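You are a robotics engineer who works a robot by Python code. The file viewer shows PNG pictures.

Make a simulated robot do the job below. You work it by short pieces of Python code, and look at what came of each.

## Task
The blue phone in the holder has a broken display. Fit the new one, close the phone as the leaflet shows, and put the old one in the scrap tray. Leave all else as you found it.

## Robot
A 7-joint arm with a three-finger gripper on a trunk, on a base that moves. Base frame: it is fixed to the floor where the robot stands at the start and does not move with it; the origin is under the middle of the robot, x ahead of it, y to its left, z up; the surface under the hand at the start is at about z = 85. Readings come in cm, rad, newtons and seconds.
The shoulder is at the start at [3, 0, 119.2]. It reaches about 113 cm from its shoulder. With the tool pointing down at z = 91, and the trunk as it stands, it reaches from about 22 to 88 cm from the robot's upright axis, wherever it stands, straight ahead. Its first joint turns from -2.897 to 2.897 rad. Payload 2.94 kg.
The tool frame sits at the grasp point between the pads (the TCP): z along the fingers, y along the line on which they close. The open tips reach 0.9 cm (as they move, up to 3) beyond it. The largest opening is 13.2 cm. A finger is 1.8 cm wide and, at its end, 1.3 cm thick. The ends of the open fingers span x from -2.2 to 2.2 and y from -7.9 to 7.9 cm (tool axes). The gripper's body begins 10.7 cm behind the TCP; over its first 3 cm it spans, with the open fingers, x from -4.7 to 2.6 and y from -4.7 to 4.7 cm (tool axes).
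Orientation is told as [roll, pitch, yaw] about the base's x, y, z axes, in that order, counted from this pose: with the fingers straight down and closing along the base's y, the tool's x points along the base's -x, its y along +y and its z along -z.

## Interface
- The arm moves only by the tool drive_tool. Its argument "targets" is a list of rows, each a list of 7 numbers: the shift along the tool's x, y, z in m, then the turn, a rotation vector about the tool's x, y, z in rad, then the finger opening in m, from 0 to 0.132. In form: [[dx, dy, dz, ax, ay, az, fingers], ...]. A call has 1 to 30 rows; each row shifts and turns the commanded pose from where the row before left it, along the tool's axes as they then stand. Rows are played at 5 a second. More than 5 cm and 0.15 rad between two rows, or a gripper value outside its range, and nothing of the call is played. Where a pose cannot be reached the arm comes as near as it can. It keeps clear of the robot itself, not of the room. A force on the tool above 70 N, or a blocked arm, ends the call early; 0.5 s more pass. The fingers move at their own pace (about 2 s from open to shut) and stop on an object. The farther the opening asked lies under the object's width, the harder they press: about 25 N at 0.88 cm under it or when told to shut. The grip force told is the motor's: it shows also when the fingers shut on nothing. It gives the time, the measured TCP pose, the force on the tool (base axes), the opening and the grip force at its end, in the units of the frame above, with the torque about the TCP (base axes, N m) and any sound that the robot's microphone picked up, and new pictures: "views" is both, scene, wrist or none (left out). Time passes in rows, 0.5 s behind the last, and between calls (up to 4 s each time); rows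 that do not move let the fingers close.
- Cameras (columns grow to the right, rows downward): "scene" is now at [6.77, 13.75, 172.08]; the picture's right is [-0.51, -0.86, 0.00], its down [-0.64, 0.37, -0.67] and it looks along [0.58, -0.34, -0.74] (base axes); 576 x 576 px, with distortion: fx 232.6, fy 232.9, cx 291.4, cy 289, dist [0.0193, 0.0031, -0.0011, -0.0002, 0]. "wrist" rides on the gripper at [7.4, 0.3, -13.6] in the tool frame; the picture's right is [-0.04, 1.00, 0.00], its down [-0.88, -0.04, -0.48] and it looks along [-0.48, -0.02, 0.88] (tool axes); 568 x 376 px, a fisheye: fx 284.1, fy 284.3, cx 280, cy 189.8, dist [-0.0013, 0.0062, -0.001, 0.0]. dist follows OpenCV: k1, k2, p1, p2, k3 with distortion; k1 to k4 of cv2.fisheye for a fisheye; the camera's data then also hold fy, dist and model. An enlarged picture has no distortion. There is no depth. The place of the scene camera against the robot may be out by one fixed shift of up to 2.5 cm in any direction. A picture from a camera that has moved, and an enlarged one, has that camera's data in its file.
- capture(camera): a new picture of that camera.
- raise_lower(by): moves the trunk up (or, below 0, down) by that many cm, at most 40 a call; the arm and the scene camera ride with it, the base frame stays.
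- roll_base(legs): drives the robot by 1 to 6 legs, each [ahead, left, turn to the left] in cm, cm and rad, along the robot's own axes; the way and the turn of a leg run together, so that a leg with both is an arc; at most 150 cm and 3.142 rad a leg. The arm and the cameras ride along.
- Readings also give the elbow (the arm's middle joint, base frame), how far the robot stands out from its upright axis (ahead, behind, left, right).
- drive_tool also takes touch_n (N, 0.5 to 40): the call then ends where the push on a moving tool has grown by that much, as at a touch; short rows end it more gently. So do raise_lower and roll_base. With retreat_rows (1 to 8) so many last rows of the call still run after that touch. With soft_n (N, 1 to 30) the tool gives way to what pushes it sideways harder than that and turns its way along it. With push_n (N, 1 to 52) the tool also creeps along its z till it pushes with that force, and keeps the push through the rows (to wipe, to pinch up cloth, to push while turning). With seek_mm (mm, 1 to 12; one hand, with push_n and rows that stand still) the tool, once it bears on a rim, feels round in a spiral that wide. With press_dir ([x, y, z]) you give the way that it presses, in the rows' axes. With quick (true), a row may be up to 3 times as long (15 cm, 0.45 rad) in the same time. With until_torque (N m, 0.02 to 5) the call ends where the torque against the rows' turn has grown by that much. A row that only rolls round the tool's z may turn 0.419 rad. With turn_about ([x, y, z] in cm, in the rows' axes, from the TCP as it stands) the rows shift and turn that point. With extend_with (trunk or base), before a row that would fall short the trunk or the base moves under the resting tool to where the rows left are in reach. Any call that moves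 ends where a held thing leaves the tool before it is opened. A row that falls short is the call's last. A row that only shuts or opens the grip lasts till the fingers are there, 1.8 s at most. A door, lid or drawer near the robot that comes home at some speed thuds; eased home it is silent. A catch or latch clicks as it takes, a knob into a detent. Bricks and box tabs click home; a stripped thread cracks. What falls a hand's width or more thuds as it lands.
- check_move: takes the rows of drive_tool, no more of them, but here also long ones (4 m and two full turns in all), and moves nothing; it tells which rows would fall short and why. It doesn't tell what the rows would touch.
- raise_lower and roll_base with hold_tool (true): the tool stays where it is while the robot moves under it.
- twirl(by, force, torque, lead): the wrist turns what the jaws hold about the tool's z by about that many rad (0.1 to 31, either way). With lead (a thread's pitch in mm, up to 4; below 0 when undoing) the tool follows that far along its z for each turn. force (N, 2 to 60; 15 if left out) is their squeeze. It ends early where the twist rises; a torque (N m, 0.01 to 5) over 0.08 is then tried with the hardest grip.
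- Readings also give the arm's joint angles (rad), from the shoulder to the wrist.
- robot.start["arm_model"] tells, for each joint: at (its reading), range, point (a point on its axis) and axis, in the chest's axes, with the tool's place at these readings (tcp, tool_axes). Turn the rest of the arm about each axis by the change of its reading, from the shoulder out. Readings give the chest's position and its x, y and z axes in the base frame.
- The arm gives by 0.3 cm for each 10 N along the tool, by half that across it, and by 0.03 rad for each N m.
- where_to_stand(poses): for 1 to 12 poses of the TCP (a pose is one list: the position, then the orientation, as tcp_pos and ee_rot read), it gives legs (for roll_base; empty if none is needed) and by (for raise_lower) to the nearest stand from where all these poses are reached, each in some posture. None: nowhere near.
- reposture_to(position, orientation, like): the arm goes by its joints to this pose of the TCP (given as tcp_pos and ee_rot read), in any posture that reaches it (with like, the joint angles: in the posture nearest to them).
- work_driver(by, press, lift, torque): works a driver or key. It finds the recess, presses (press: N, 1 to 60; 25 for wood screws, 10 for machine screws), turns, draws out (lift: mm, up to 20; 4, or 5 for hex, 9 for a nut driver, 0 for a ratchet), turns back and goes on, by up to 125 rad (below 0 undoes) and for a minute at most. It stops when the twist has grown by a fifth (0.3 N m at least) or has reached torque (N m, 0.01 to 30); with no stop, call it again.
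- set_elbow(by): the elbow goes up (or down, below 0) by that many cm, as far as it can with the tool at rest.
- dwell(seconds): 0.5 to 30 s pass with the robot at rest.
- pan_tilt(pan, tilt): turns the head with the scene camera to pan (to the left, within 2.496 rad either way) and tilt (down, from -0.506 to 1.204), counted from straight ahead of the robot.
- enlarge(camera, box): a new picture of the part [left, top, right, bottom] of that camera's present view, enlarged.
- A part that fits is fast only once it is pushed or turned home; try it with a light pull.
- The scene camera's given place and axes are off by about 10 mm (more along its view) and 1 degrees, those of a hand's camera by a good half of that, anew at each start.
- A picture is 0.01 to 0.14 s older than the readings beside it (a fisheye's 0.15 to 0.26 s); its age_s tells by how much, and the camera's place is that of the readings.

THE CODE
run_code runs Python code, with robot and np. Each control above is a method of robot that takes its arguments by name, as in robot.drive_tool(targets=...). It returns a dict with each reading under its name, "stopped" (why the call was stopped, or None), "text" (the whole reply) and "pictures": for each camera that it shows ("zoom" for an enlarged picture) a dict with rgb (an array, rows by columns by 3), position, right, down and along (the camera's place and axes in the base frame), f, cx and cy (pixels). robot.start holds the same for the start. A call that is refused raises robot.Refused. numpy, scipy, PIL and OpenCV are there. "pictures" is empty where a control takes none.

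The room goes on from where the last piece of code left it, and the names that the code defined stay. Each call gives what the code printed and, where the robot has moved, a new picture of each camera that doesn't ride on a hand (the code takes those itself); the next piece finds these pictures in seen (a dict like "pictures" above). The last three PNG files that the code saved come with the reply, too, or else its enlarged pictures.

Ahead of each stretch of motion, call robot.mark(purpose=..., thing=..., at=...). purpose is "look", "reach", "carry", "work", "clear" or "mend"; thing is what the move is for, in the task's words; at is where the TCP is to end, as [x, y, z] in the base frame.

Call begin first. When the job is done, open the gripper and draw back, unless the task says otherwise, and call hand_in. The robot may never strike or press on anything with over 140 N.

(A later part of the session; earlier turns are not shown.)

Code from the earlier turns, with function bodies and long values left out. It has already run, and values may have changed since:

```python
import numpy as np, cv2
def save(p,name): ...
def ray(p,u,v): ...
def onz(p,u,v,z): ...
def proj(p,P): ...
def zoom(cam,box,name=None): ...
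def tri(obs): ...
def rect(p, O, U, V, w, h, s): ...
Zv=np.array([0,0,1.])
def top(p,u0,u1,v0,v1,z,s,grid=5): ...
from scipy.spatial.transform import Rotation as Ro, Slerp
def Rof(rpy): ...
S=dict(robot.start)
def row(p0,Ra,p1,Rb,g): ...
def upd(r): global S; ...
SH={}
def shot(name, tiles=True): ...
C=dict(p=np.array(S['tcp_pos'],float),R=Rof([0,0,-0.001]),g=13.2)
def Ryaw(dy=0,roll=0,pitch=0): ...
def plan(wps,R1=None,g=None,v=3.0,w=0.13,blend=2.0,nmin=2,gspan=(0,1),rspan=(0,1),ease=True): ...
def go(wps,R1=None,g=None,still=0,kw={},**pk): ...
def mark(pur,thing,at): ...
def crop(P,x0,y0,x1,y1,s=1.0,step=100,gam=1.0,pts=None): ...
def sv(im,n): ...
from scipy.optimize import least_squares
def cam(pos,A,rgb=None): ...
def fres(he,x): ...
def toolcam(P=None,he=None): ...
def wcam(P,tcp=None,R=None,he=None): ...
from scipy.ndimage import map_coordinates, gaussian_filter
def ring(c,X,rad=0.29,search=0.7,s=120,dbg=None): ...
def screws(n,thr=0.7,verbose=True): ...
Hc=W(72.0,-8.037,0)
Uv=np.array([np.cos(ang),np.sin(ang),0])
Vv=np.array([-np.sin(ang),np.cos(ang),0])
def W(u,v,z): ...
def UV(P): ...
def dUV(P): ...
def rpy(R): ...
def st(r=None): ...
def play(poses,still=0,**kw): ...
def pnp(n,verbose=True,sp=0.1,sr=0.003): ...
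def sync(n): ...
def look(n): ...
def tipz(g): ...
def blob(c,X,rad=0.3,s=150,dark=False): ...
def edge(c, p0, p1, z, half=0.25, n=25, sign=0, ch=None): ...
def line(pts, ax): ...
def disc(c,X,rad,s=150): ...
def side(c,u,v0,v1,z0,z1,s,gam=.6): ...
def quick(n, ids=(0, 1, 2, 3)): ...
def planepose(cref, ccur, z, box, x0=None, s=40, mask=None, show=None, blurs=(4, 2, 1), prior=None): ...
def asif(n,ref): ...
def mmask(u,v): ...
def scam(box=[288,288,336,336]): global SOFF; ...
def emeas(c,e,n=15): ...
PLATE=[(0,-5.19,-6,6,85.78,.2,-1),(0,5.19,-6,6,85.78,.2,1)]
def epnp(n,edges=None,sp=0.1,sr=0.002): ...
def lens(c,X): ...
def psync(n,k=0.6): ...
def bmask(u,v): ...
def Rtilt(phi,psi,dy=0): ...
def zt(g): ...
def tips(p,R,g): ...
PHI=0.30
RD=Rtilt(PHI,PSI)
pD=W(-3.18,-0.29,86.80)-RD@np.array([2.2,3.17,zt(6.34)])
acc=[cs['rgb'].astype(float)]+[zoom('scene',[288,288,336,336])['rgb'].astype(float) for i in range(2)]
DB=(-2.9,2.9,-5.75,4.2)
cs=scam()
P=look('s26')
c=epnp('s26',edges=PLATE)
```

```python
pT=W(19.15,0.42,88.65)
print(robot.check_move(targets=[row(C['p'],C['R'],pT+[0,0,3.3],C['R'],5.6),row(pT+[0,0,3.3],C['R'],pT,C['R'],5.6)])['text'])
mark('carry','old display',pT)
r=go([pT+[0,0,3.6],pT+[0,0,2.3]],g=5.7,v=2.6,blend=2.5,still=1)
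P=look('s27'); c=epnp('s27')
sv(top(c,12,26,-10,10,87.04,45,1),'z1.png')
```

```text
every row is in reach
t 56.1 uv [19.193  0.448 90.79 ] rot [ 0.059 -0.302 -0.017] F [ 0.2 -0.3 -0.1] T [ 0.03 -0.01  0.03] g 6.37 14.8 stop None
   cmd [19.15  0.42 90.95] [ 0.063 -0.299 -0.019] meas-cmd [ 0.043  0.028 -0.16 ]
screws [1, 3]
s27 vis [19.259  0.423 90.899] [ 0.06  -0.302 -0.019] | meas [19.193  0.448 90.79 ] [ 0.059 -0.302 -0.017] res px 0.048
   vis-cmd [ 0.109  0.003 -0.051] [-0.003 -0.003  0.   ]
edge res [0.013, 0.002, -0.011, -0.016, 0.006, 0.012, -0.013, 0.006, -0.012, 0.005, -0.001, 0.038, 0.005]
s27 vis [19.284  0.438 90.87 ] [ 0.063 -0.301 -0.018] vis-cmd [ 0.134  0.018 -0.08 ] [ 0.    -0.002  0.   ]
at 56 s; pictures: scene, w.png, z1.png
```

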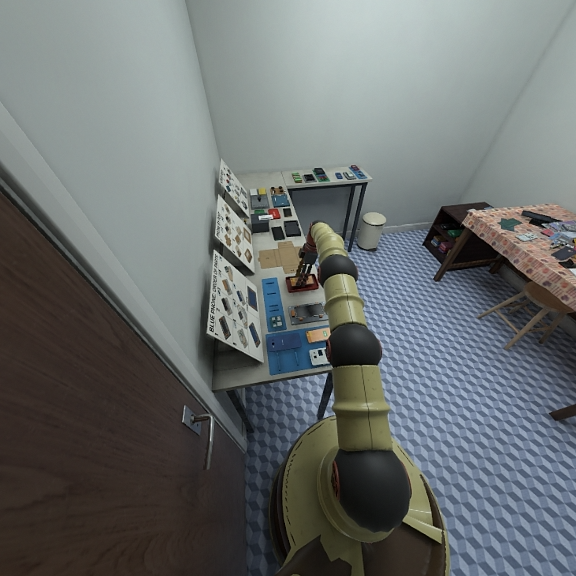

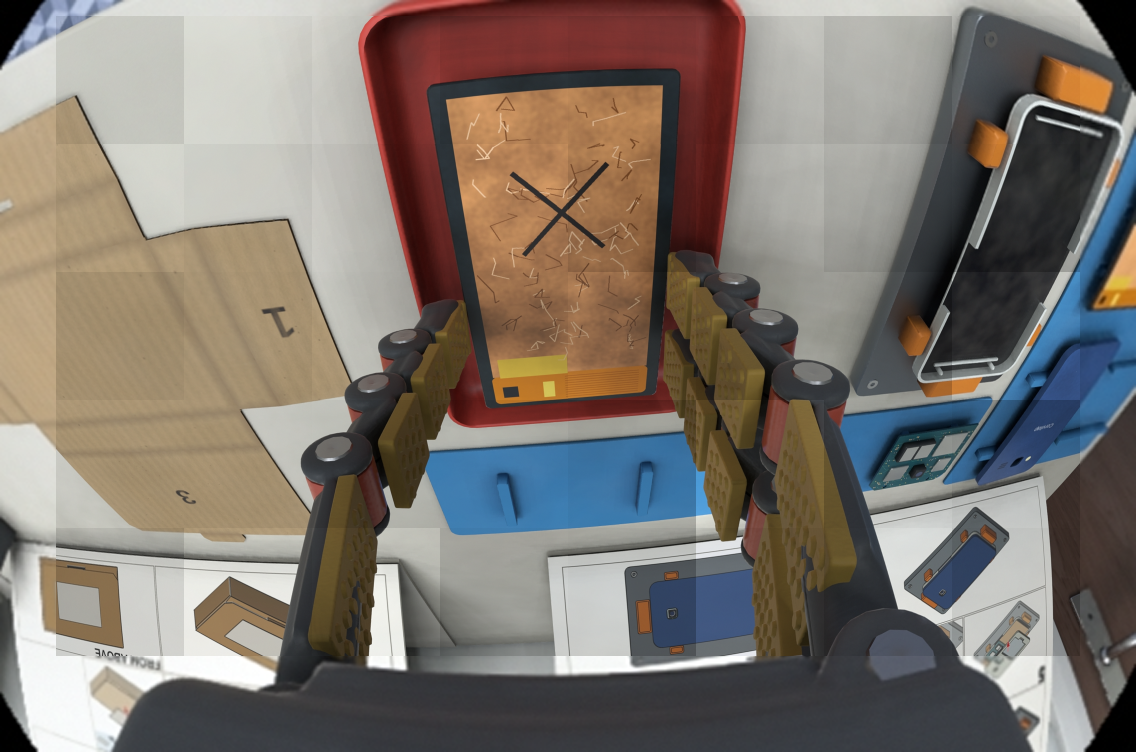

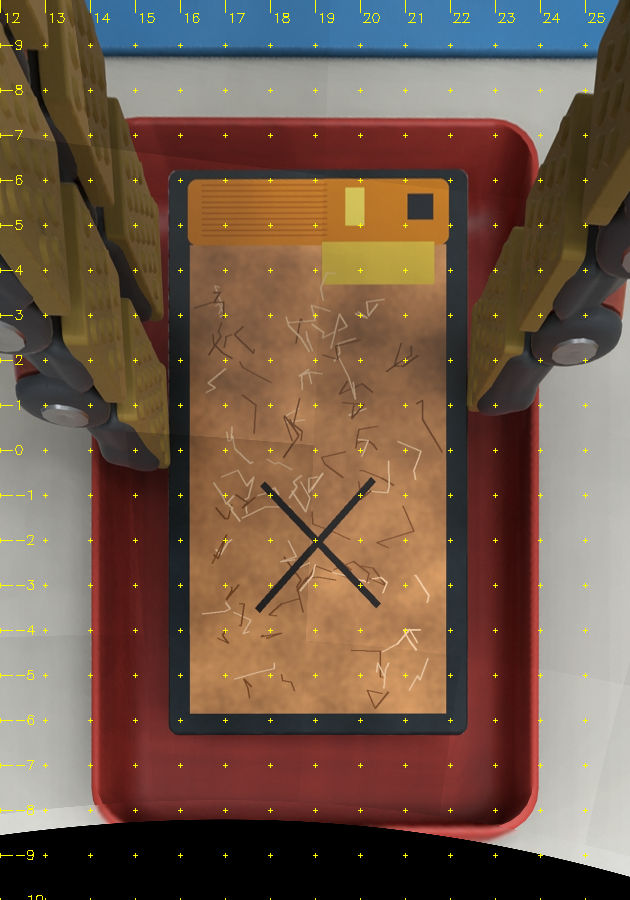

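```python
psync('s27',0.8)
r=go([pT],RD,g=5.7,v=0.5,still=2,kw=dict(touch_n=4))
P=look('s28')
zoom('scene',[275,255,339,319],'z1.png');
sv(crop(P,900,0,2500,1400,0.6,gam=.8),'w.png')
```

```text
t 58.1 uv [19.128  0.369 88.66 ] rot [ 0.059 -0.302 -0.017] F [ 0.7 -0.6  1.7] T [-0.01 -0.01  0.01] g 6.37 14.7 stop None
   > mean force: [-0.28, -0.43, 1.31]
   cmd [19.15  0.42 88.65] [ 0.063 -0.299 -0.019] meas-cmd [-0.022 -0.051  0.01 ]
screws [1, 3]
s28 vis [19.059  0.425 88.734] [ 0.06  -0.302 -0.019] | meas [19.128  0.369 88.66 ] [ 0.059 -0.302 -0.017] res px 0.016
   vis-cmd [-0.091  0.005  0.084] [-0.003 -0.002  0.   ]
at 58 s; pictures: scene, z1.png, w.png
```

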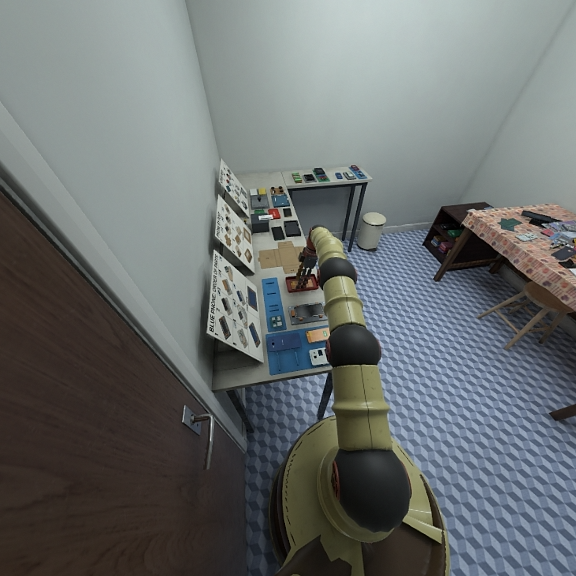

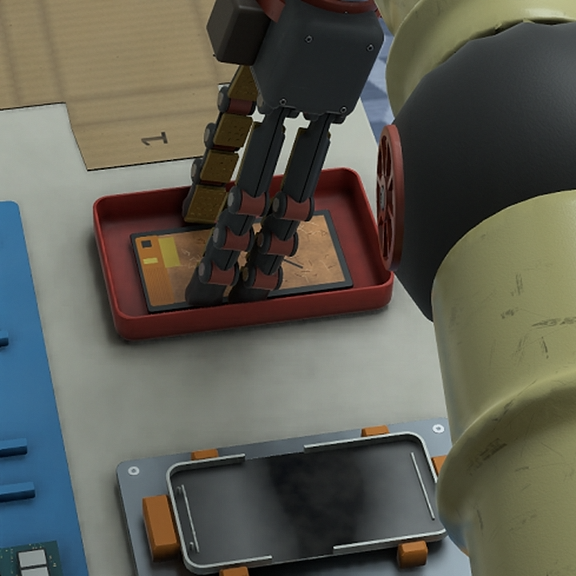

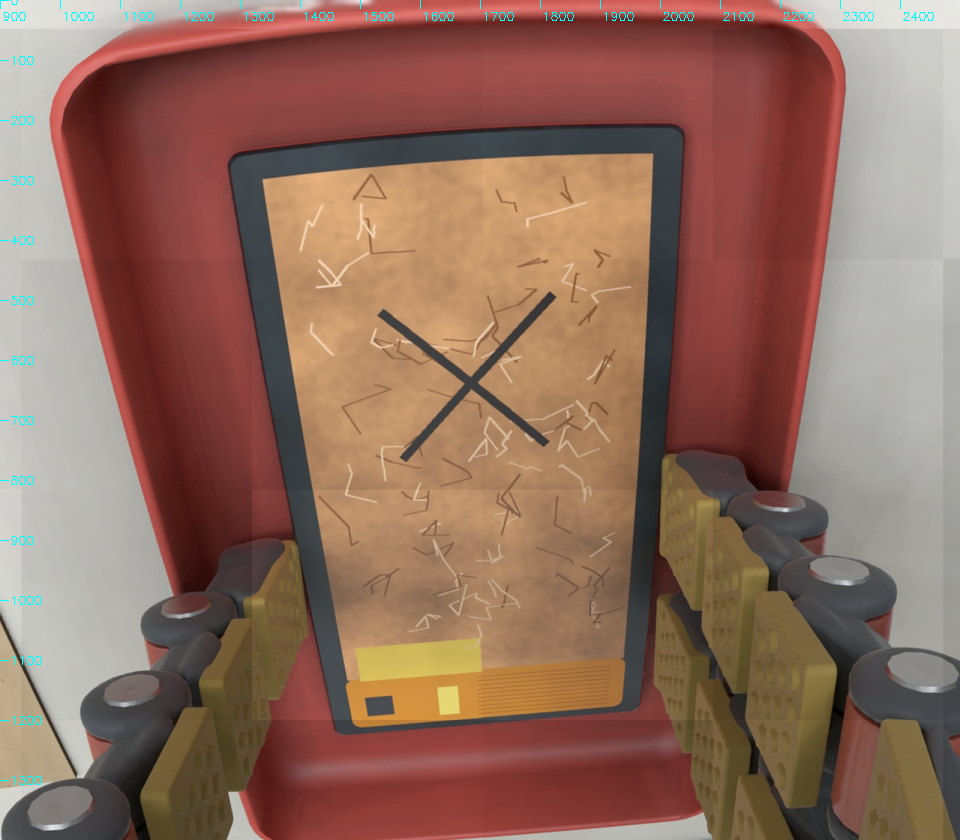

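```python
BM=np.stack([Uv,Vv,Zv])
def objfit(cams,E,x0,halfs=(0.3,0.08),prior=None,verbose=True):
    # E: (axis, offset, from, to, dz, channel weights along +u or +v); x: centre u,v,z and rotation vector, in bench axes
    x=np.array(x0,float)
    for half in halfs:
        Rm=Ro.from_rotvec(x[3:]).as_matrix(); O=[];D=[];AX=[];OFF=[];DZ=[];EI=[]; ts=np.arange(-half,half,0.004)
        for c in cams:
            for j,(ax,off,a,b,dz,ch) in enumerate(E):
                for s_ in np.linspace(a,b,12):
                    acc=0
                    for e in (-.04,-.02,0,.02,.04):
                        L=np.zeros((len(ts),3)); L[:,ax]=off+ts; L[:,1-ax]=s_+e; L[:,2]=dz
                        px=proj(c,Hc+(L@Rm.T+x[:3])@BM).astype(np.float32)
                        acc=acc+cv2.remap(c['rgb'],px[None,:,0],px[None,:,1],cv2.INTER_LINEAR)[0].astype(float)
                    if c.get('model')=='fisheye' and not(170<px[0,0]<3230 and 50<px[0,1]<1950): continue
                    k=np.argmax(np.gradient(gaussian_filter(acc,(2.5,0)),axis=0)@np.array(ch))
                    l=np.zeros(3); l[ax]=off+ts[k]; l[1-ax]=s_; l[2]=dz
                    o=UV(c['position']); O.append(o); D.append(Rm@l+x[:3]-o); AX.append(ax); OFF.append(off); DZ.append(dz); EI.append(j)
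        O,D,AX,OFF,DZ,EI=map(np.array,(O,D,AX,OFF,DZ,EI))
        def er(x):
            Rm=Ro.from_rotvec(x[3:]).as_matrix(); o=(O-x[:3])@Rm; d=D@Rm; X=o+d*((DZ-o[:,2])/d[:,2])[:,None]
            return X[np.arange(len(X)),AX]-OFF
        pr=np.array([1,1,1,.1,.1,.1] if prior is None else prior)
        x=least_squares(lambda x:np.r_[(lambda r:np.sign(r)*np.sqrt(np.log1p(r**2)))(er(x)/(half/5)),(x-np.array(x0))/pr],x,x_scale=[1,1,1,.1,.1,.1]).x
    e_=er(x)
    if verbose: print('obj',x[:3],x[3:].round(4),'res',[round(float(np.median(e_[EI==j])),3) for j in sorted(set(EI))])
    return x
OR=np.array([1,0.3,-0.3])
DE=[(0,-2.73,-5.3,4.0,0,OR),(0,2.73,-5.3,4.0,0,-OR),(1,-5.57,-2.5,2.5,0,OR),(1,5.78,-2.4,2.4,0,-OR)]
xo=objfit([SH[n]['c'] for n in ('s23',)],DE,[0,0,86.95,0,0,0],prior=[1,1,.001,.0001,.0001,.1])
xo=objfit([SH[n]['c'] for n in ('s23','s24')],DE,[0,0,86.95,0,0,0],prior=[1,1,.001,.0001,.0001,.1])
objfit([SH[n]['c'] for n in ('s23','s24','s15','s16')],DE[:1]+DE[2:3],[0,0,86.95,0,0,0],prior=[1,1,1,.0001,.0001,.1])
xn=objfit([SH[n]['c'] for n in ('s1','s8','s14','s15','s16','s23','s24')],DE,[-13.5,-2.05,85.95,0,0,0.03])
sv(np.hstack([top(SH['s23']['c'],-4,4,-7,7,86.95,50,1),top(SH['s8']['c'],-17.5,-9.5,-9,5,xn[2],50,1)]),'z1.png')
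```

```text
obj [-0.002 -0.001 86.95 ] [ 0. -0.  0.] res [0.0, -0.0, -0.004, 0.006]
obj [-0.001  0.002 86.95 ] [ 0. -0.  0.] res [-0.001, -0.001, -0.006, 0.005]
obj [ 0.003 -0.008 86.973] [ 0.    -0.    -0.001] res [-0.001, 0.001]
obj [-13.462  -2.047  85.992] [-0.005  0.038  0.043] res [0.007, -0.004, -0.0, 0.004]
at 58 s; pictures: z1.png
```

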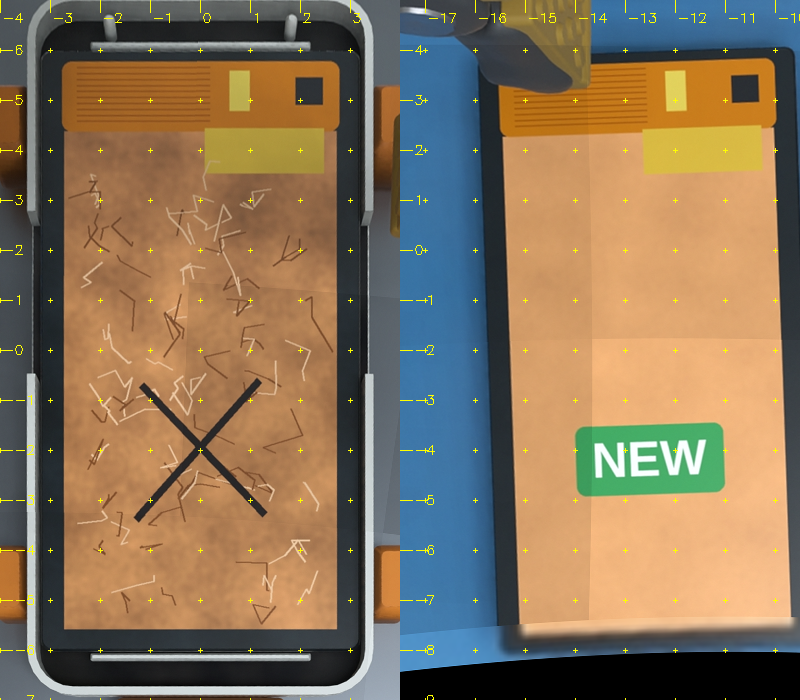

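```python
for ns in (('s0','s1','s2','s3'),('s2',),('s8',),('s15',),('s15','s16','s14','s23'),('s16','s20','s26')):
    print(ns); objfit([SH[n]['c'] for n in ns],DE,[-13.46,-2.05,85.99,0,0.02,0.04])
sv(crop(SH['s16'],500,420,1250,1480,1.0,gam=.6),'z1.png')
zoom('scene',[296,320,346,370],'z2.png');
```

```text
('s0', 's1', 's2', 's3')
obj [-13.314  -2.033  85.983] [-0.007  0.077  0.03 ] res [-0.002, -0.001, 0.004, -0.024]
('s2',)
obj [-13.59   -2.036  86.035] [-0.018  0.051  0.036] res [-0.001, 0.005, -0.001, -0.002]
('s8',)
obj [-13.26   -2.443  87.41 ] [-0.081 -0.084  0.056] res [-0.001, -0.002, 0.004]
('s15',)
obj [-13.257  -2.035  85.933] [-0.001  0.092  0.043] res [-0.002, -0.003, -0.0, -0.001]
('s15', 's16', 's14', 's23')
obj [-13.338  -2.056  86.104] [-0.024  0.068  0.04 ] res [-0.0, -0.013, -0.0, 0.005]
('s16', 's20', 's26')
obj [-13.329  -2.051  86.076] [-0.019  0.049  0.046] res [-0.001, -0.004, -0.014, 0.001]
at 58 s; pictures: z1.png, z2.png
```

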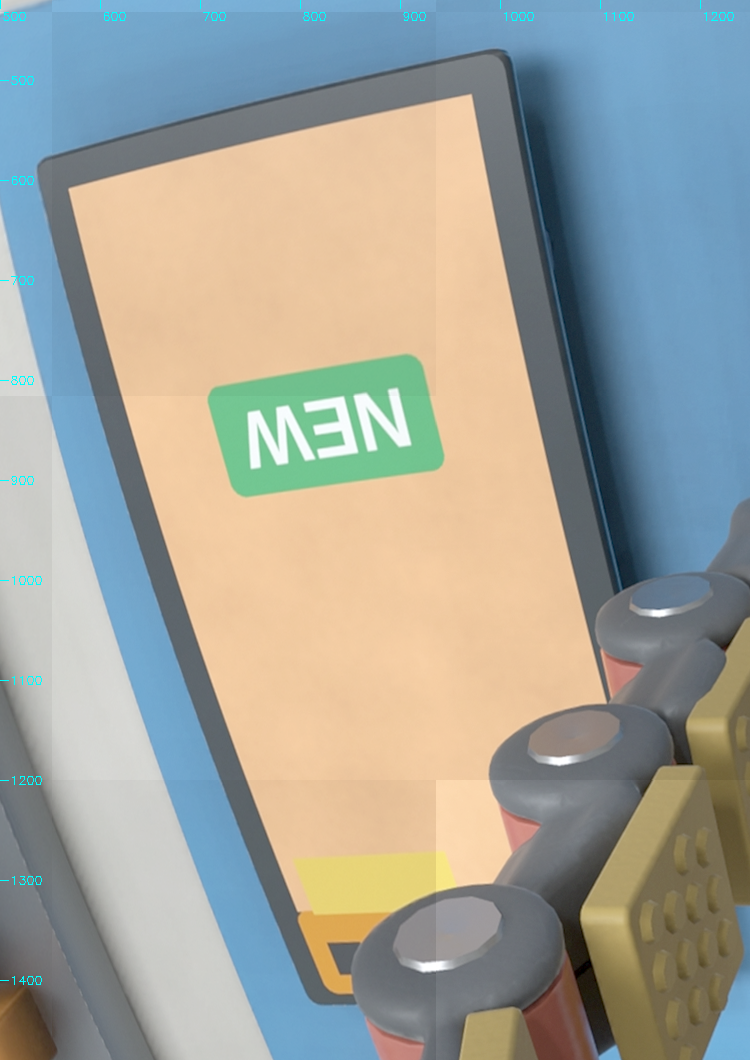

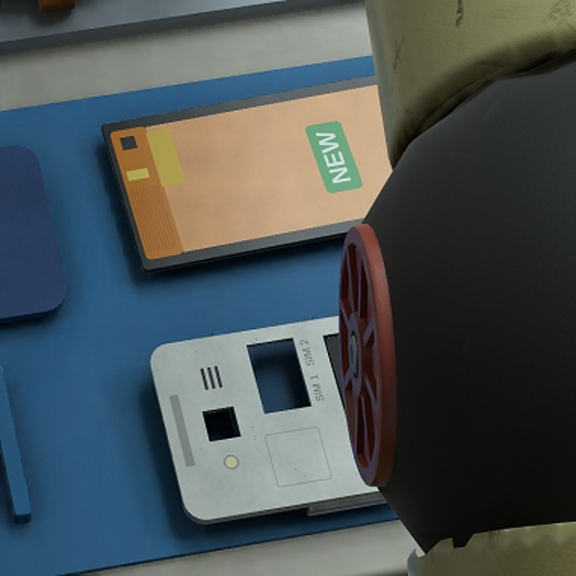

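```python
for n in ('s0','s1','s2','s3','s8','s14','s15','s16','s23','s24','s26'):
    print(n,end=' '); objfit([SH[n]['c']],DE,[-13.5,-2.05,85.94,0,0,0.035],prior=[1,1,.0005,.0001,.0001,.1])
c=SH['s2']['c']; print(edge(c,(-16.05,-7.3),(-16.37,1.8),85.94,half=.3,n=8)); print(edge(c,(-10.6,-7.2),(-10.85,0),85.94,half=.3,n=8))
```

```text
s0 obj [-13.241  -2.039  85.94 ] [ 0.    -0.     0.043] res [-0.024, -0.005, 0.009, -0.011]
s1 obj [-13.695  -1.99   85.94 ] [-0. -0. -0.] res [-0.016, 0.049, 0.003, 0.065]
s2 obj [-13.624  -2.041  85.94 ] [0.    0.    0.037] res [-0.003, 0.002, -0.001, 0.001]
s3 obj [-13.517  -2.042  85.94 ] [-0.     0.     0.032] res [-0.024, 0.006, 0.004, -0.002]
s8 obj [-13.523  -2.056  85.94 ] [0.   0.   0.06] res [-0.058, 0.004, -0.009]
s14 obj [-13.586  -2.04   85.94 ] [-0.     0.     0.032] res [-0.008, 0.044, 0.002, -0.003]
s15 obj [-13.23   -2.037  85.94 ] [-0.     0.     0.037] res [-0.015, -0.002, 0.002, -0.009]
s16 obj [-13.269  -2.029  85.94 ] [-0.     0.     0.036] res [-0.001, -0.004, 0.004, -0.01]
s23 obj [-13.576  -2.047  85.94 ] [ 0.    -0.     0.034] res [-0.01, -0.016, -0.007, 0.009]
s24 obj [-13.415  -2.036  85.94 ] [ 0.    -0.     0.029] res [0.006, -0.034, -0.008, 0.006]
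s26 obj [-13.464  -2.087  85.94 ] [ 0.    -0.     0.036] res [-0.012, -0.006, -0.004, 0.007]
[[-15.866  -7.294]
 [-15.856  -5.992]
 [-15.906  -4.692]
 [-15.947  -3.392]
 [-15.969  -2.091]
 [-16.027  -0.791]
 [-16.06    0.509]
 [-16.126   1.809]]
[[-10.628  -7.201]
 [-10.548  -6.168]
 [-10.536  -5.138]
 [-10.995  -4.124]
 [-10.495  -3.077]
 [-10.551  -2.049]
 [-11.038  -1.036]
 [-10.858  -0.   ]]
at 58 s; pictures: none, as the robot has not moved
```

```python
for ns in (('s0','s1','s2','s3'),('s15','s16','s14','s23'),('s1','s2','s8','s14','s15','s16','s23','s24')):
    print(ns); xn=objfit([SH[n]['c'] for n in ns],DE,[-12.6,-2.05,85.95,0,0,0.035])
def bright(ch): return np.array(ch,float)
print(planepose(SH['s3']['c'],SH['s7']['c'],87.66,(-3.0,3.0,-6.3,6.3),x0=[-13.5,13.6,-1.6,0,-0.02,0],mask=lambda u,v:~((abs(u)<.8)&(abs(v-4.8)<.8)),blurs=(8,4,2,1)))
```

```text
('s0', 's1', 's2', 's3')
obj [-12.602  -2.013  85.946] [ 0.002 -0.001  0.035] res [0.005, -0.008, 0.005, -0.007]
('s15', 's16', 's14', 's23')
obj [-12.601  -2.012  85.958] [-0.002  0.002  0.035] res [0.007, -0.003, 0.003, -0.002]
('s1', 's2', 's8', 's14', 's15', 's16', 's23', 's24')
obj [-12.605  -2.012  85.954] [0.    0.    0.035] res [0.008, -0.003, 0.008, -0.003]
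(array([-13.439,  13.643,  -1.732,   0.   ,  -0.049,  -0.001]), np.float64(0.961))
at 58 s; pictures: none, as the robot has not moved
```

```python
mark('clear','old display',pT+[0,0,3])
r=play([(C['p'],C['R'],6.72)])
Rz=Ro.from_rotvec(Zv*xn[5]).as_matrix(); RN=Rz@RD
pN=W(*xn[:3])+Rz@(pD-W(0,0,86.8+0.23))
print(UV(pN),tips(pN,RN,6.37))
mark('reach','new display',pN)
ps_=plan([C['p']+0.1*Uv+[0,0,4.2],pN+[0,0,3.6],pN+[0,0,0.9]],RN,7.2,v=3.2,blend=1.9,gspan=(0.15,1),rspan=(0.15,0.9))
r=play(ps_,still=1)
P=look('s29'); c=epnp('s29')
x=objfit([c],DE,xn,prior=[1,1,1,.002,.002,.1])
zoom('scene',[275,255,339,319],'z1.png');
```

```text
t 58.9 uv [19.133  0.521 88.56 ] rot [ 0.06  -0.3   -0.016] F [ 0.7  0.5 -0.2] T [ 0.01 -0.02  0.01] g 6.77 0.2 stop None
   > mean force: [-0.29, 0.33, 0.97]
   cmd [19.15  0.42 88.65] [ 0.063 -0.299 -0.019] meas-cmd [-0.017  0.101 -0.09 ]
[-12.436  -1.101  89.109] [[-15.788  -2.414  85.728]
 [-15.835   0.509  86.63 ]
 [ -9.453  -0.951  85.727]
 [ -9.481   0.769  86.258]]
t 63.3 uv [-12.399  -1.023  89.99 ] rot [ 0.064 -0.304  0.01 ] F [ 0.4 -0.5 -0.6] T [-0.01  0.01 -0.03] g 7.16 0.0 stop None
   cmd [-12.436  -1.101  90.009] [ 0.063 -0.299  0.016] meas-cmd [ 0.037  0.078 -0.019]
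screws [2, 3]
s29 vis [-12.563  -1.045  89.944] [ 0.064 -0.304  0.012] | meas [-12.399  -1.023  89.99 ] [ 0.064 -0.304  0.01 ] res px 0.08800000000000001
   vis-cmd [-0.127  0.056 -0.065] [ 0.    -0.005 -0.004]
edge res [-0.011, -0.012, 0.011, -0.034, 0.001, 0.01, 0.017, -0.006, 0.014, -0.001, -0.012, 0.002, -0.047, -0.042]
s29 vis [-12.572  -1.06   89.994] [ 0.064 -0.307  0.012] vis-cmd [-0.136  0.041 -0.015] [ 0.001 -0.008 -0.004]
obj [-12.726  -2.097  85.869] [0.001 0.001 0.026] res [-0.021, -0.0, -0.001, 0.015]
at 63 s; pictures: scene, w.png, z1.png
```

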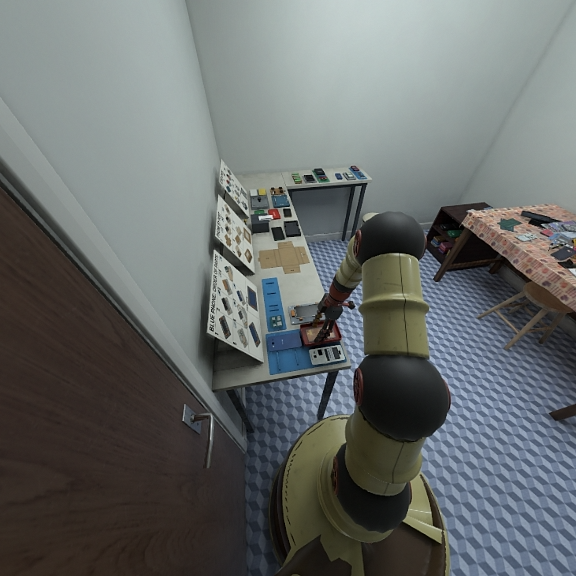

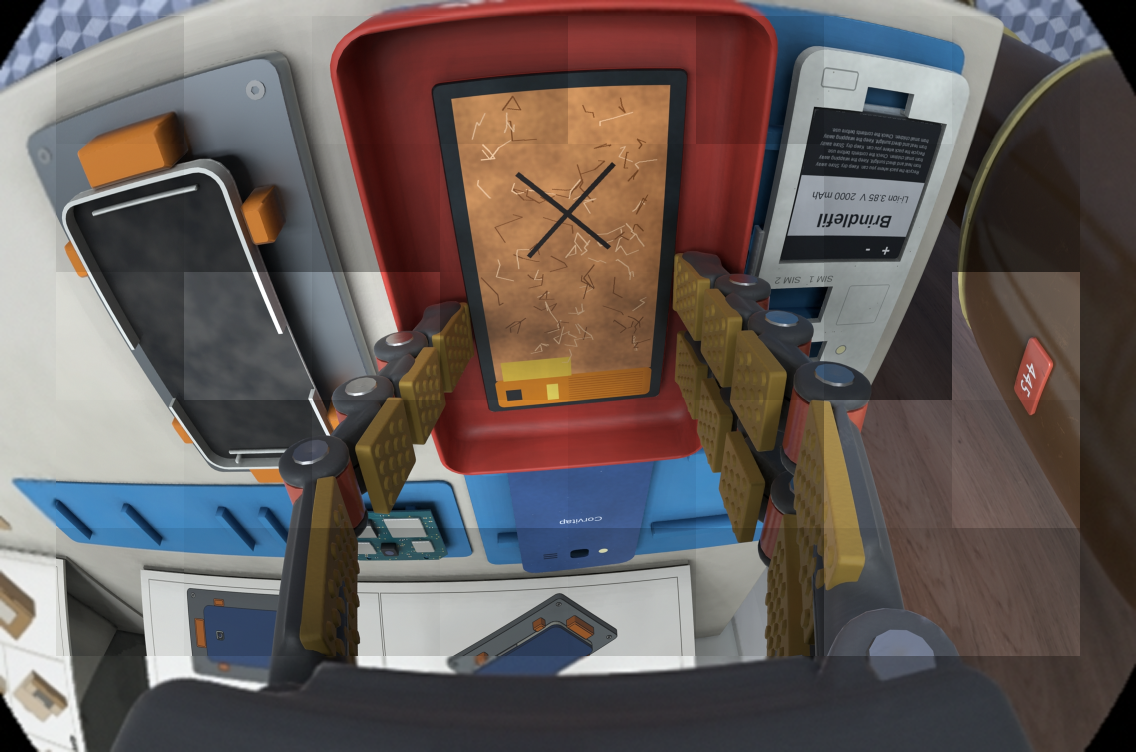

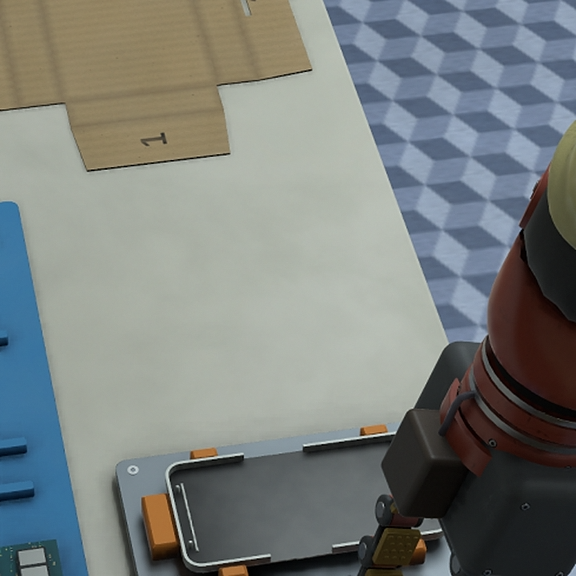

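```python
pnp('s29')
print(planepose(SH['s23']['c'],asif('s28','s25'),86.95,DB,blurs=(8,4,2,1)))
print(planepose(SH['s23']['c'],asif('s29','s25'),86.95,DB,x0=[-0.1,0,0,0,0,0],blurs=(8,4,2,1)))
print(planepose(SH['s23']['c'],P['c'],86.95,DB,x0=[-12.9,-1.95,-0.2,0,0,0.03],blurs=(8,4,2,1)))
sv(np.hstack([top(SH['s28']['c'],12,26,-10,10,87.04,40,1),top(P['c'],-20,-6,-12,8,88.4,40,1)]),'z1.png')
zoom('scene',[284,305,348,369],'z2.png');
sv(np.hstack([crop(P,1050,700,1550,1300,1.1,gam=.7),crop(P,1900,620,2400,1220,1.1,gam=.7)]),'z3.png')
```

```text
s29 vis [-12.563  -1.045  89.944] [ 0.064 -0.304  0.012] | meas [-12.399  -1.023  89.99 ] [ 0.064 -0.304  0.01 ] res px 0.08800000000000001
(array([0.06 , 0.004, 0.009, 0.002, 0.003, 0.001]), np.float64(0.99))
(array([-0.085, -0.051,  0.184,  0.004, -0.015, -0.004]), np.float64(0.992))
(array([-12.86 ,  -1.993,  -0.042,   0.007,  -0.021,   0.026]), np.float64(0.992))
at 63 s; pictures: z1.png, z2.png, z3.png
```

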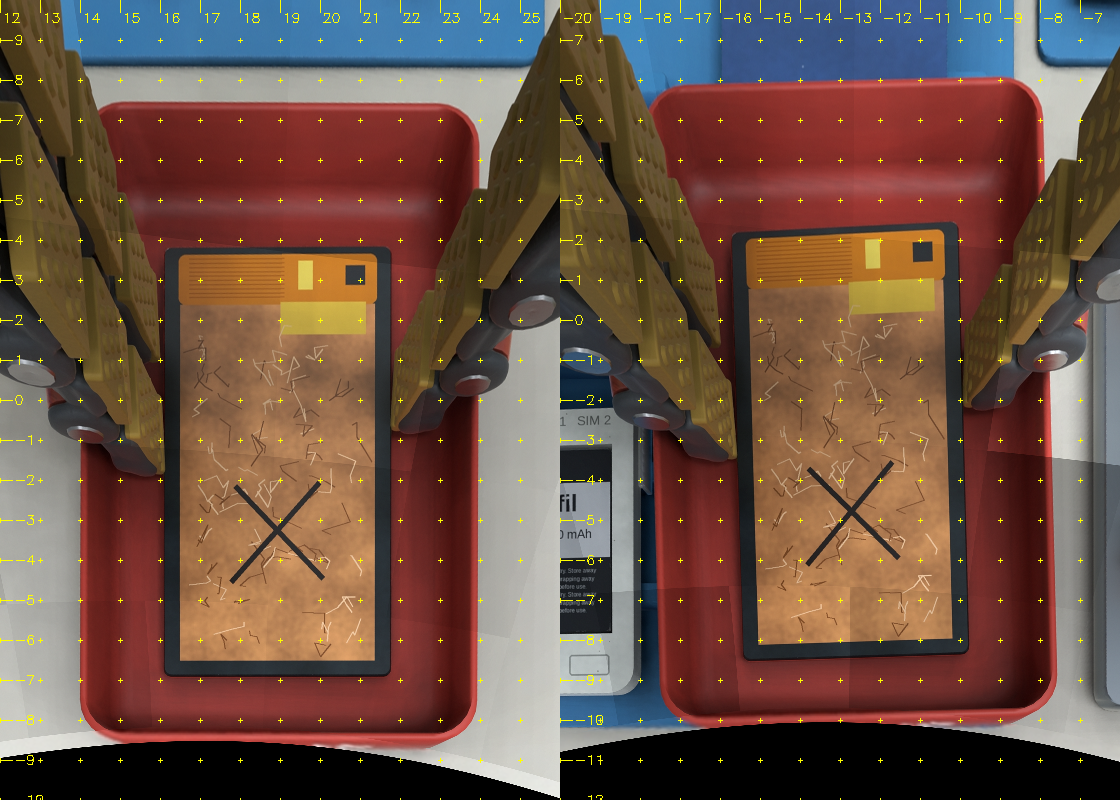

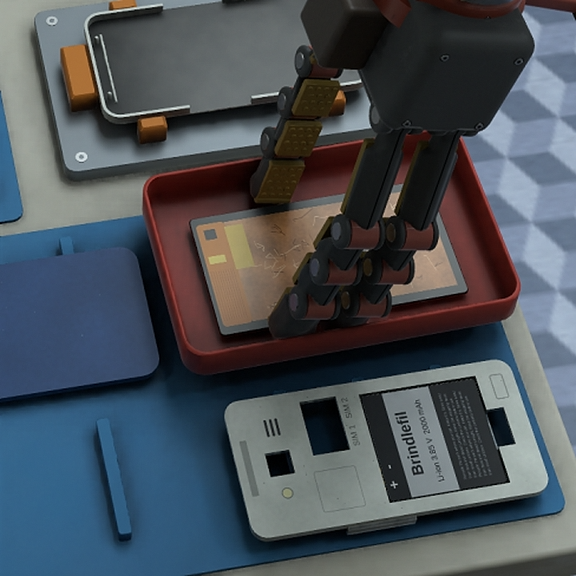

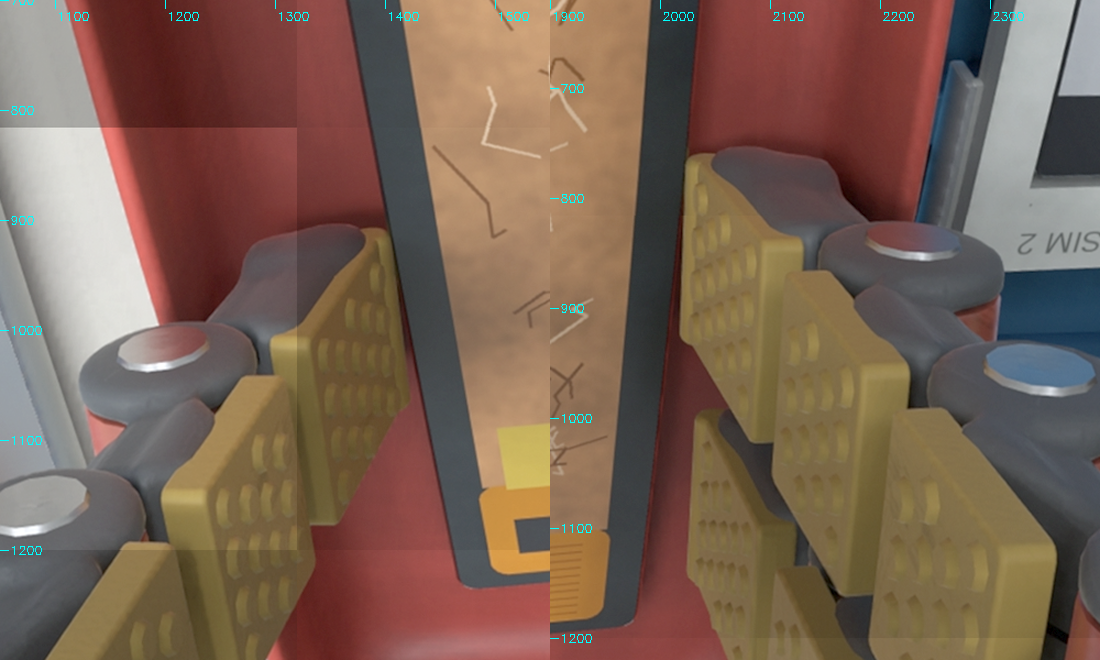

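```python
psync('s29',0.5)
pT2=W(19.2,0.5,88.52)
mark('mend','scrap tray',pT2)
r=go([C['p']+[0,0,2.8],pT2+[0,0,4.2],pT2+[0,0,0.6]],Rtilt(PHI,0.068,0.004),7.2,v=2.8,blend=2.2,rspan=(0.1,0.9))
r=go([pT2],v=0.15,ease=False,still=2,kw=dict(touch_n=4))
P=look('s30')
print(planepose(SH['s23']['c'],P['c'],86.95,DB,x0=[18.85,-0.45,-1.45,0,0,0.0],blurs=(8,4,2,1)))
zoom('scene',[270,265,366,371],'z1.png');
```

```text
t 67.9 uv [19.217  0.608 89.2  ] rot [ 0.073 -0.302 -0.012] F [-0.2  0.2 -1.1] T [ 0.04  0.03 -0.01] g 7.19 0.1 stop None
   cmd [19.2   0.5  89.12] [ 0.071 -0.299 -0.017] meas-cmd [0.017 0.108 0.08 ]
t 69.3 uv [19.193  0.394 88.56 ] rot [ 0.071 -0.302 -0.013] F [ 0.7 -0.2 -0.1] T [ 0.05 -0.04 -0.01] g 7.19 0.0 stop None
   > mean force: [0.23, -0.28, -0.51]
   cmd [19.2   0.5  88.52] [ 0.071 -0.299 -0.017] meas-cmd [-0.007 -0.106  0.04 ]
screws [1, 3]
s30 vis [19.168  0.39  88.633] [ 0.072 -0.303 -0.013] | meas [19.193  0.394 88.56 ] [ 0.071 -0.302 -0.013] res px 0.024
   vis-cmd [-0.032 -0.11   0.113] [ 0.001 -0.004  0.004]
(array([18.807, -0.553, -1.35 ,  0.006, -0.013,  0.004]), np.float64(0.987))
at 69 s; pictures: scene, w.png, z1.png
```

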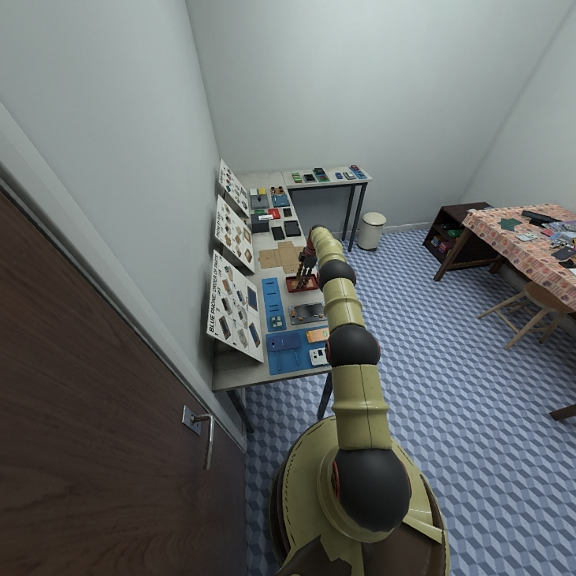

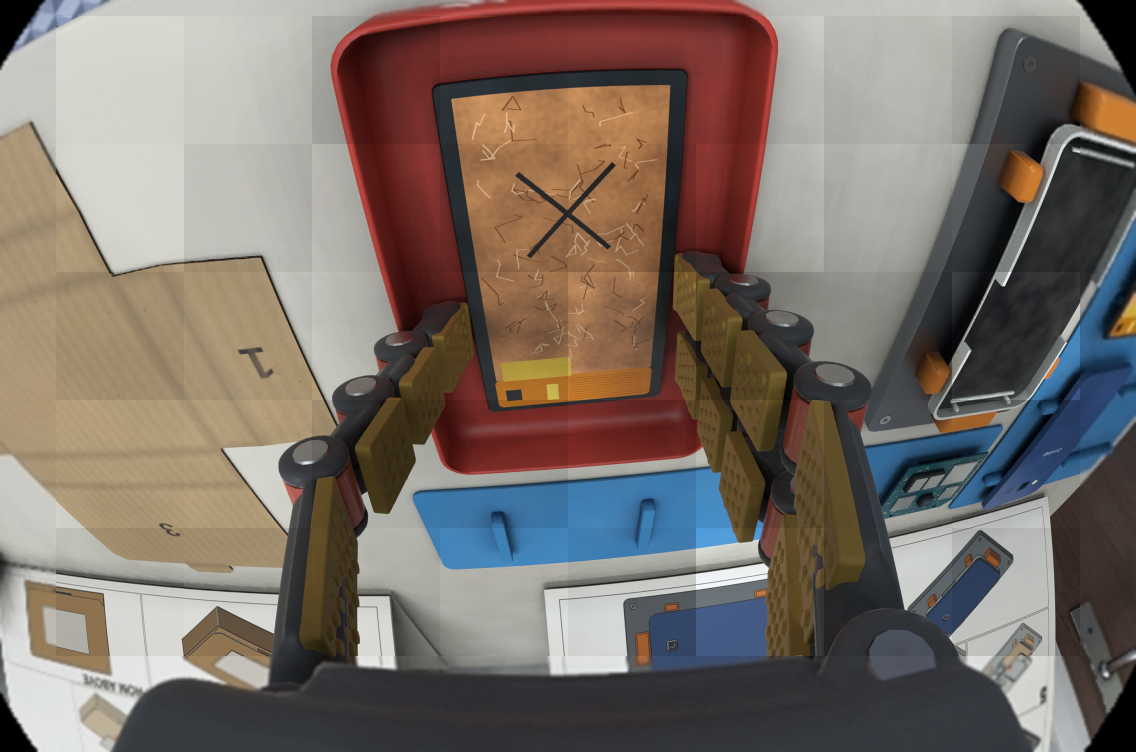

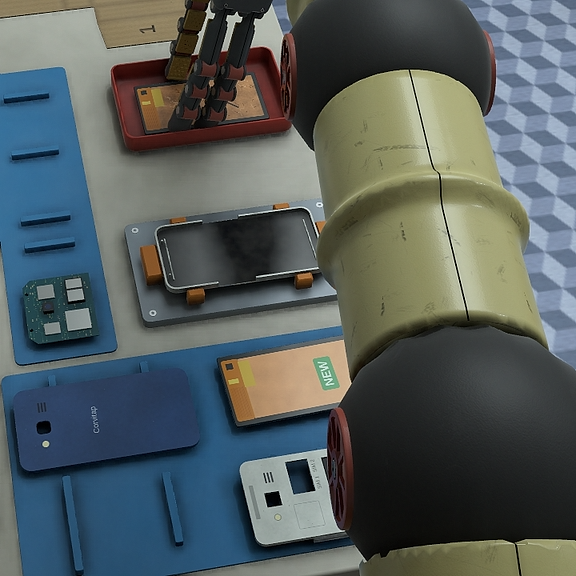

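```python
r=play([(C['p'],C['R'],6.46)])
P=look('s31')
print(planepose(SH['s23']['c'],P['c'],86.95,DB,x0=[18.85,-0.5,-1.45,0,0,0.0],blurs=(8,4,2,1)))
print(tips(P['tcpv'],P['Rv'],S['gripper_width']))
sv(np.hstack([crop(P,1050,700,1550,1300,1.1,gam=.7),crop(P,1900,620,2400,1220,1.1,gam=.7)]),'w.png')
```

```text
t 74.5 uv [19.388  0.417 88.64 ] rot [ 0.068 -0.302 -0.012] F [-1.3  0.6  2.1] T [ 0.05 -0.11 -0.01] g 6.39 0.1 stop None
   > mean force: [-0.86, 0.28, 2.25]
   cmd [19.2   0.5  88.52] [ 0.071 -0.299 -0.017] meas-cmd [ 0.188 -0.083  0.12 ]
screws [1, 3]
s31 vis [19.251  0.449 88.708] [ 0.069 -0.303 -0.011] | meas [19.388  0.417 88.64 ] [ 0.068 -0.302 -0.012] res px 0.06
   vis-cmd [ 0.051 -0.051  0.188] [-0.002 -0.004  0.006]
(array([19.052, -0.433, -1.471,  0.007, -0.001,  0.01 ]), np.float64(0.989))
[[15.837 -0.765 85.344]
 [15.87   2.155 86.258]
 [22.227  0.536 85.31 ]
 [22.246  2.253 85.847]]
at 75 s; pictures: scene, w.png
```

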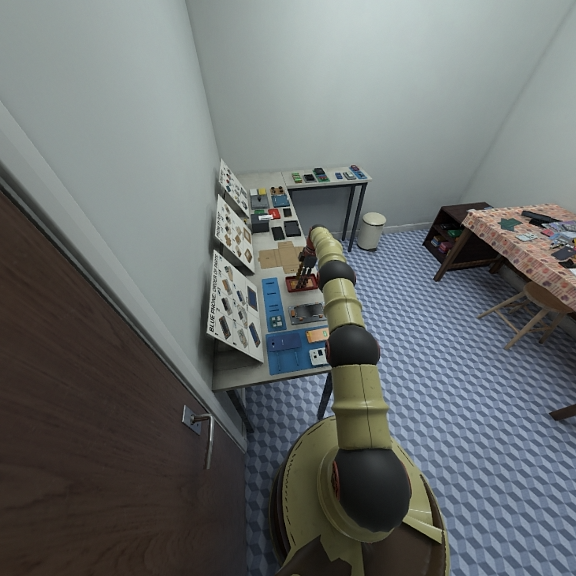

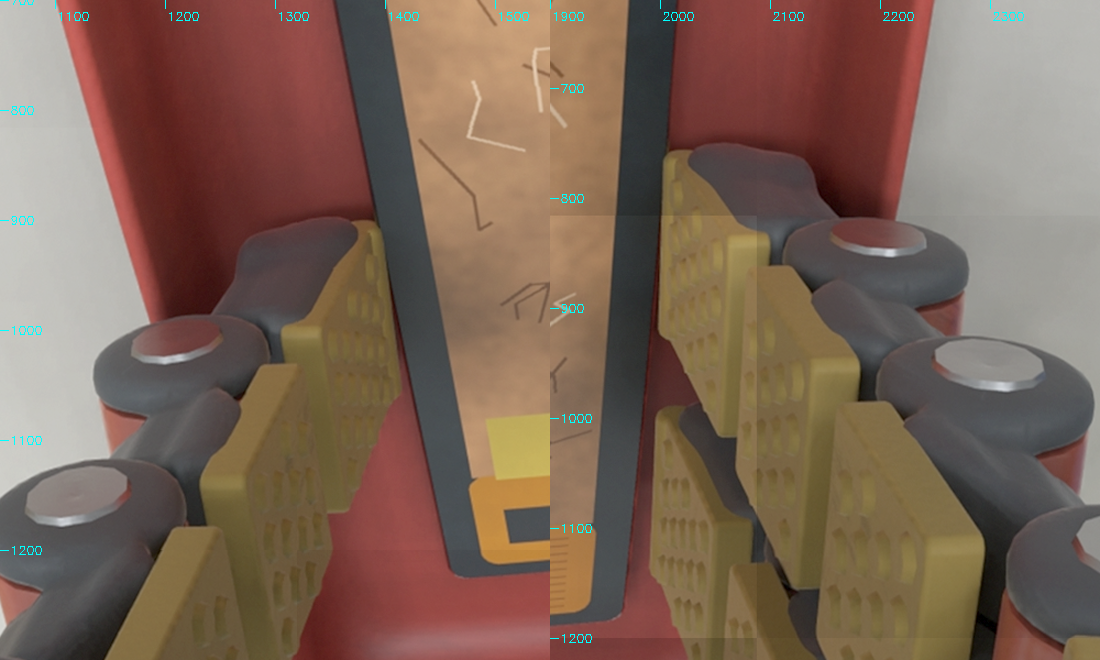

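```python
C['p']=C['p']+[0,0,0.1]
mark('clear','old display',pT2+[0,0,3])
r=go([C['p']+[0,0,1.15]+0.05*Uv],v=0.35,still=1)
P=look('s32')
print(planepose(SH['s23']['c'],P['c'],86.95,DB,x0=[19.05,-0.43,-1.47,0,0,0.01],blurs=(8,4,2,1)))
zoom('scene',[275,255,339,319],'z1.png');
sv(crop(P,900,0,2500,1400,0.5,gam=.8),'w.png')
```

```text
t 75.9 uv [19.35   0.488 89.77 ] rot [ 0.073 -0.302 -0.012] F [-0.3 -0.6 -1. ] T [ 0.   -0.01  0.02] g 6.39 0.0 stop None
   cmd [19.25  0.5  89.77] [ 0.071 -0.299 -0.017] meas-cmd [ 0.1   -0.012  0.   ]
screws [1, 3]
s32 vis [19.183  0.507 89.739] [ 0.073 -0.302 -0.011] | meas [19.35   0.488 89.77 ] [ 0.073 -0.302 -0.012] res px 0.05600000000000001
   vis-cmd [-0.067  0.007 -0.031] [ 0.002 -0.003  0.006]
(array([18.974, -0.381, -0.436,  0.006,  0.004,  0.011]), np.float64(0.991))
at 76 s; pictures: scene, z1.png, w.png
```

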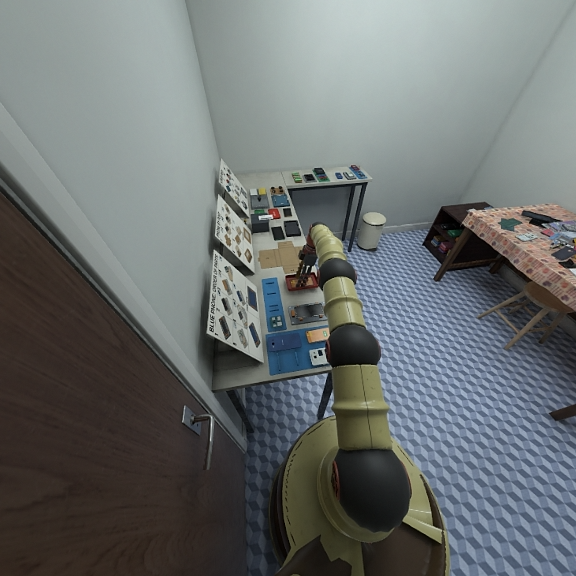

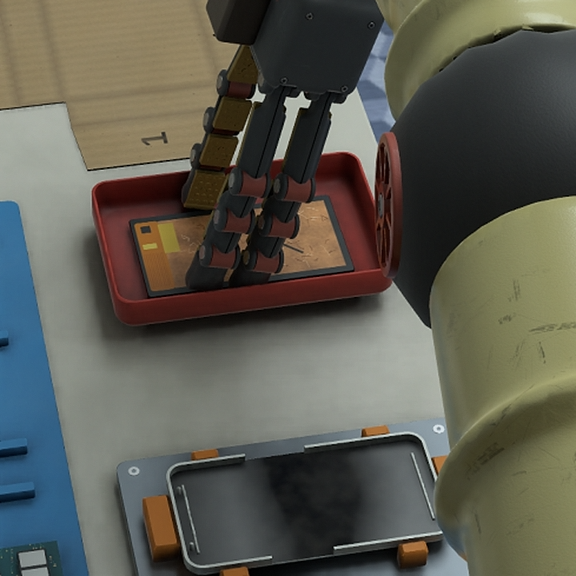

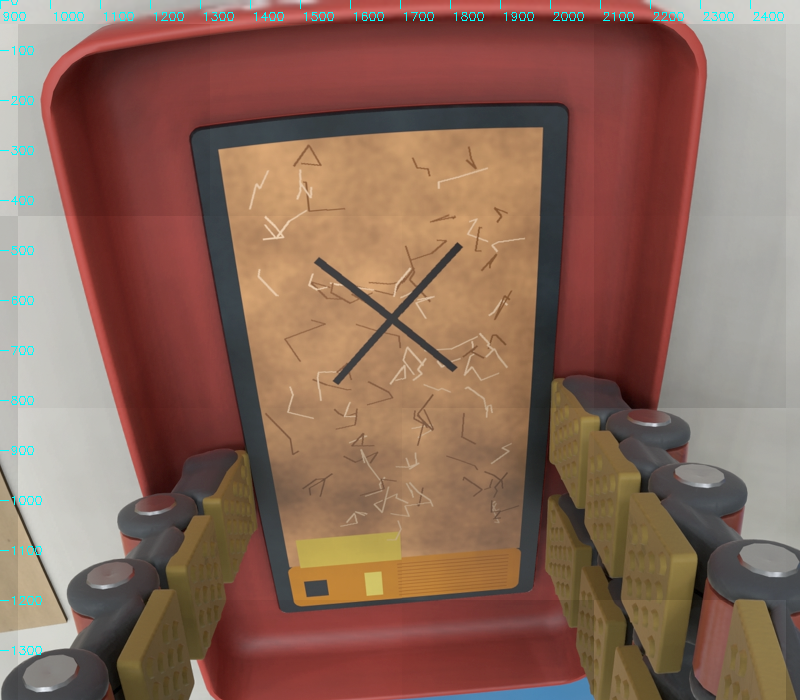

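```python
def prof(n,x,y0,y1,z0=-2,z1=3.6,s=110):
    t=toolcam(SH[n]); im=rect(t,[x,y0,z0],[0,1,0],[0,0,1],y1-y0,z1-z0,s); im=(255*(im/255.)**.7).astype(np.uint8)
    for y in np.arange(np.ceil(y0*2)/2,y1,.5):
        for z in np.arange(z0,z1,.5): cv2.drawMarker(im,(int((y-y0)*s),int((z-z0)*s)),(0,255,255),cv2.MARKER_CROSS,5,1)
        cv2.putText(im,'%g'%y,(int((y-y0)*s)-12,12),0,.4,(0,255,255),1)
    for z in np.arange(z0,z1,.5): cv2.putText(im,'%g'%z,(0,int((z-z0)*s)+4),0,.4,(0,255,255),1)
    return im
sv(np.hstack([prof('s17',0.85,-3.4,-0.4),prof('s17',2.15,0.4,3.4),prof('s32',0.85,-5.7,-2.7),prof('s32',2.15,2.7,5.7)]),'z1.png')
im=top(SH['s27']['c'],13.5,24.5,-5,-3,87.04,140,0)
for u in np.arange(13.6,24.5,.2):
    cv2.line(im,(int((u-13.5)*140),0),(int((u-13.5)*140),30 if abs(u-round(u))<.01 else 12),(0,255,255),1)
sv(im,'z2.png')
zoom('scene',[283,265,319,301],'z3.png');
```

```text
at 76 s; pictures: z1.png, z2.png, z3.png
```

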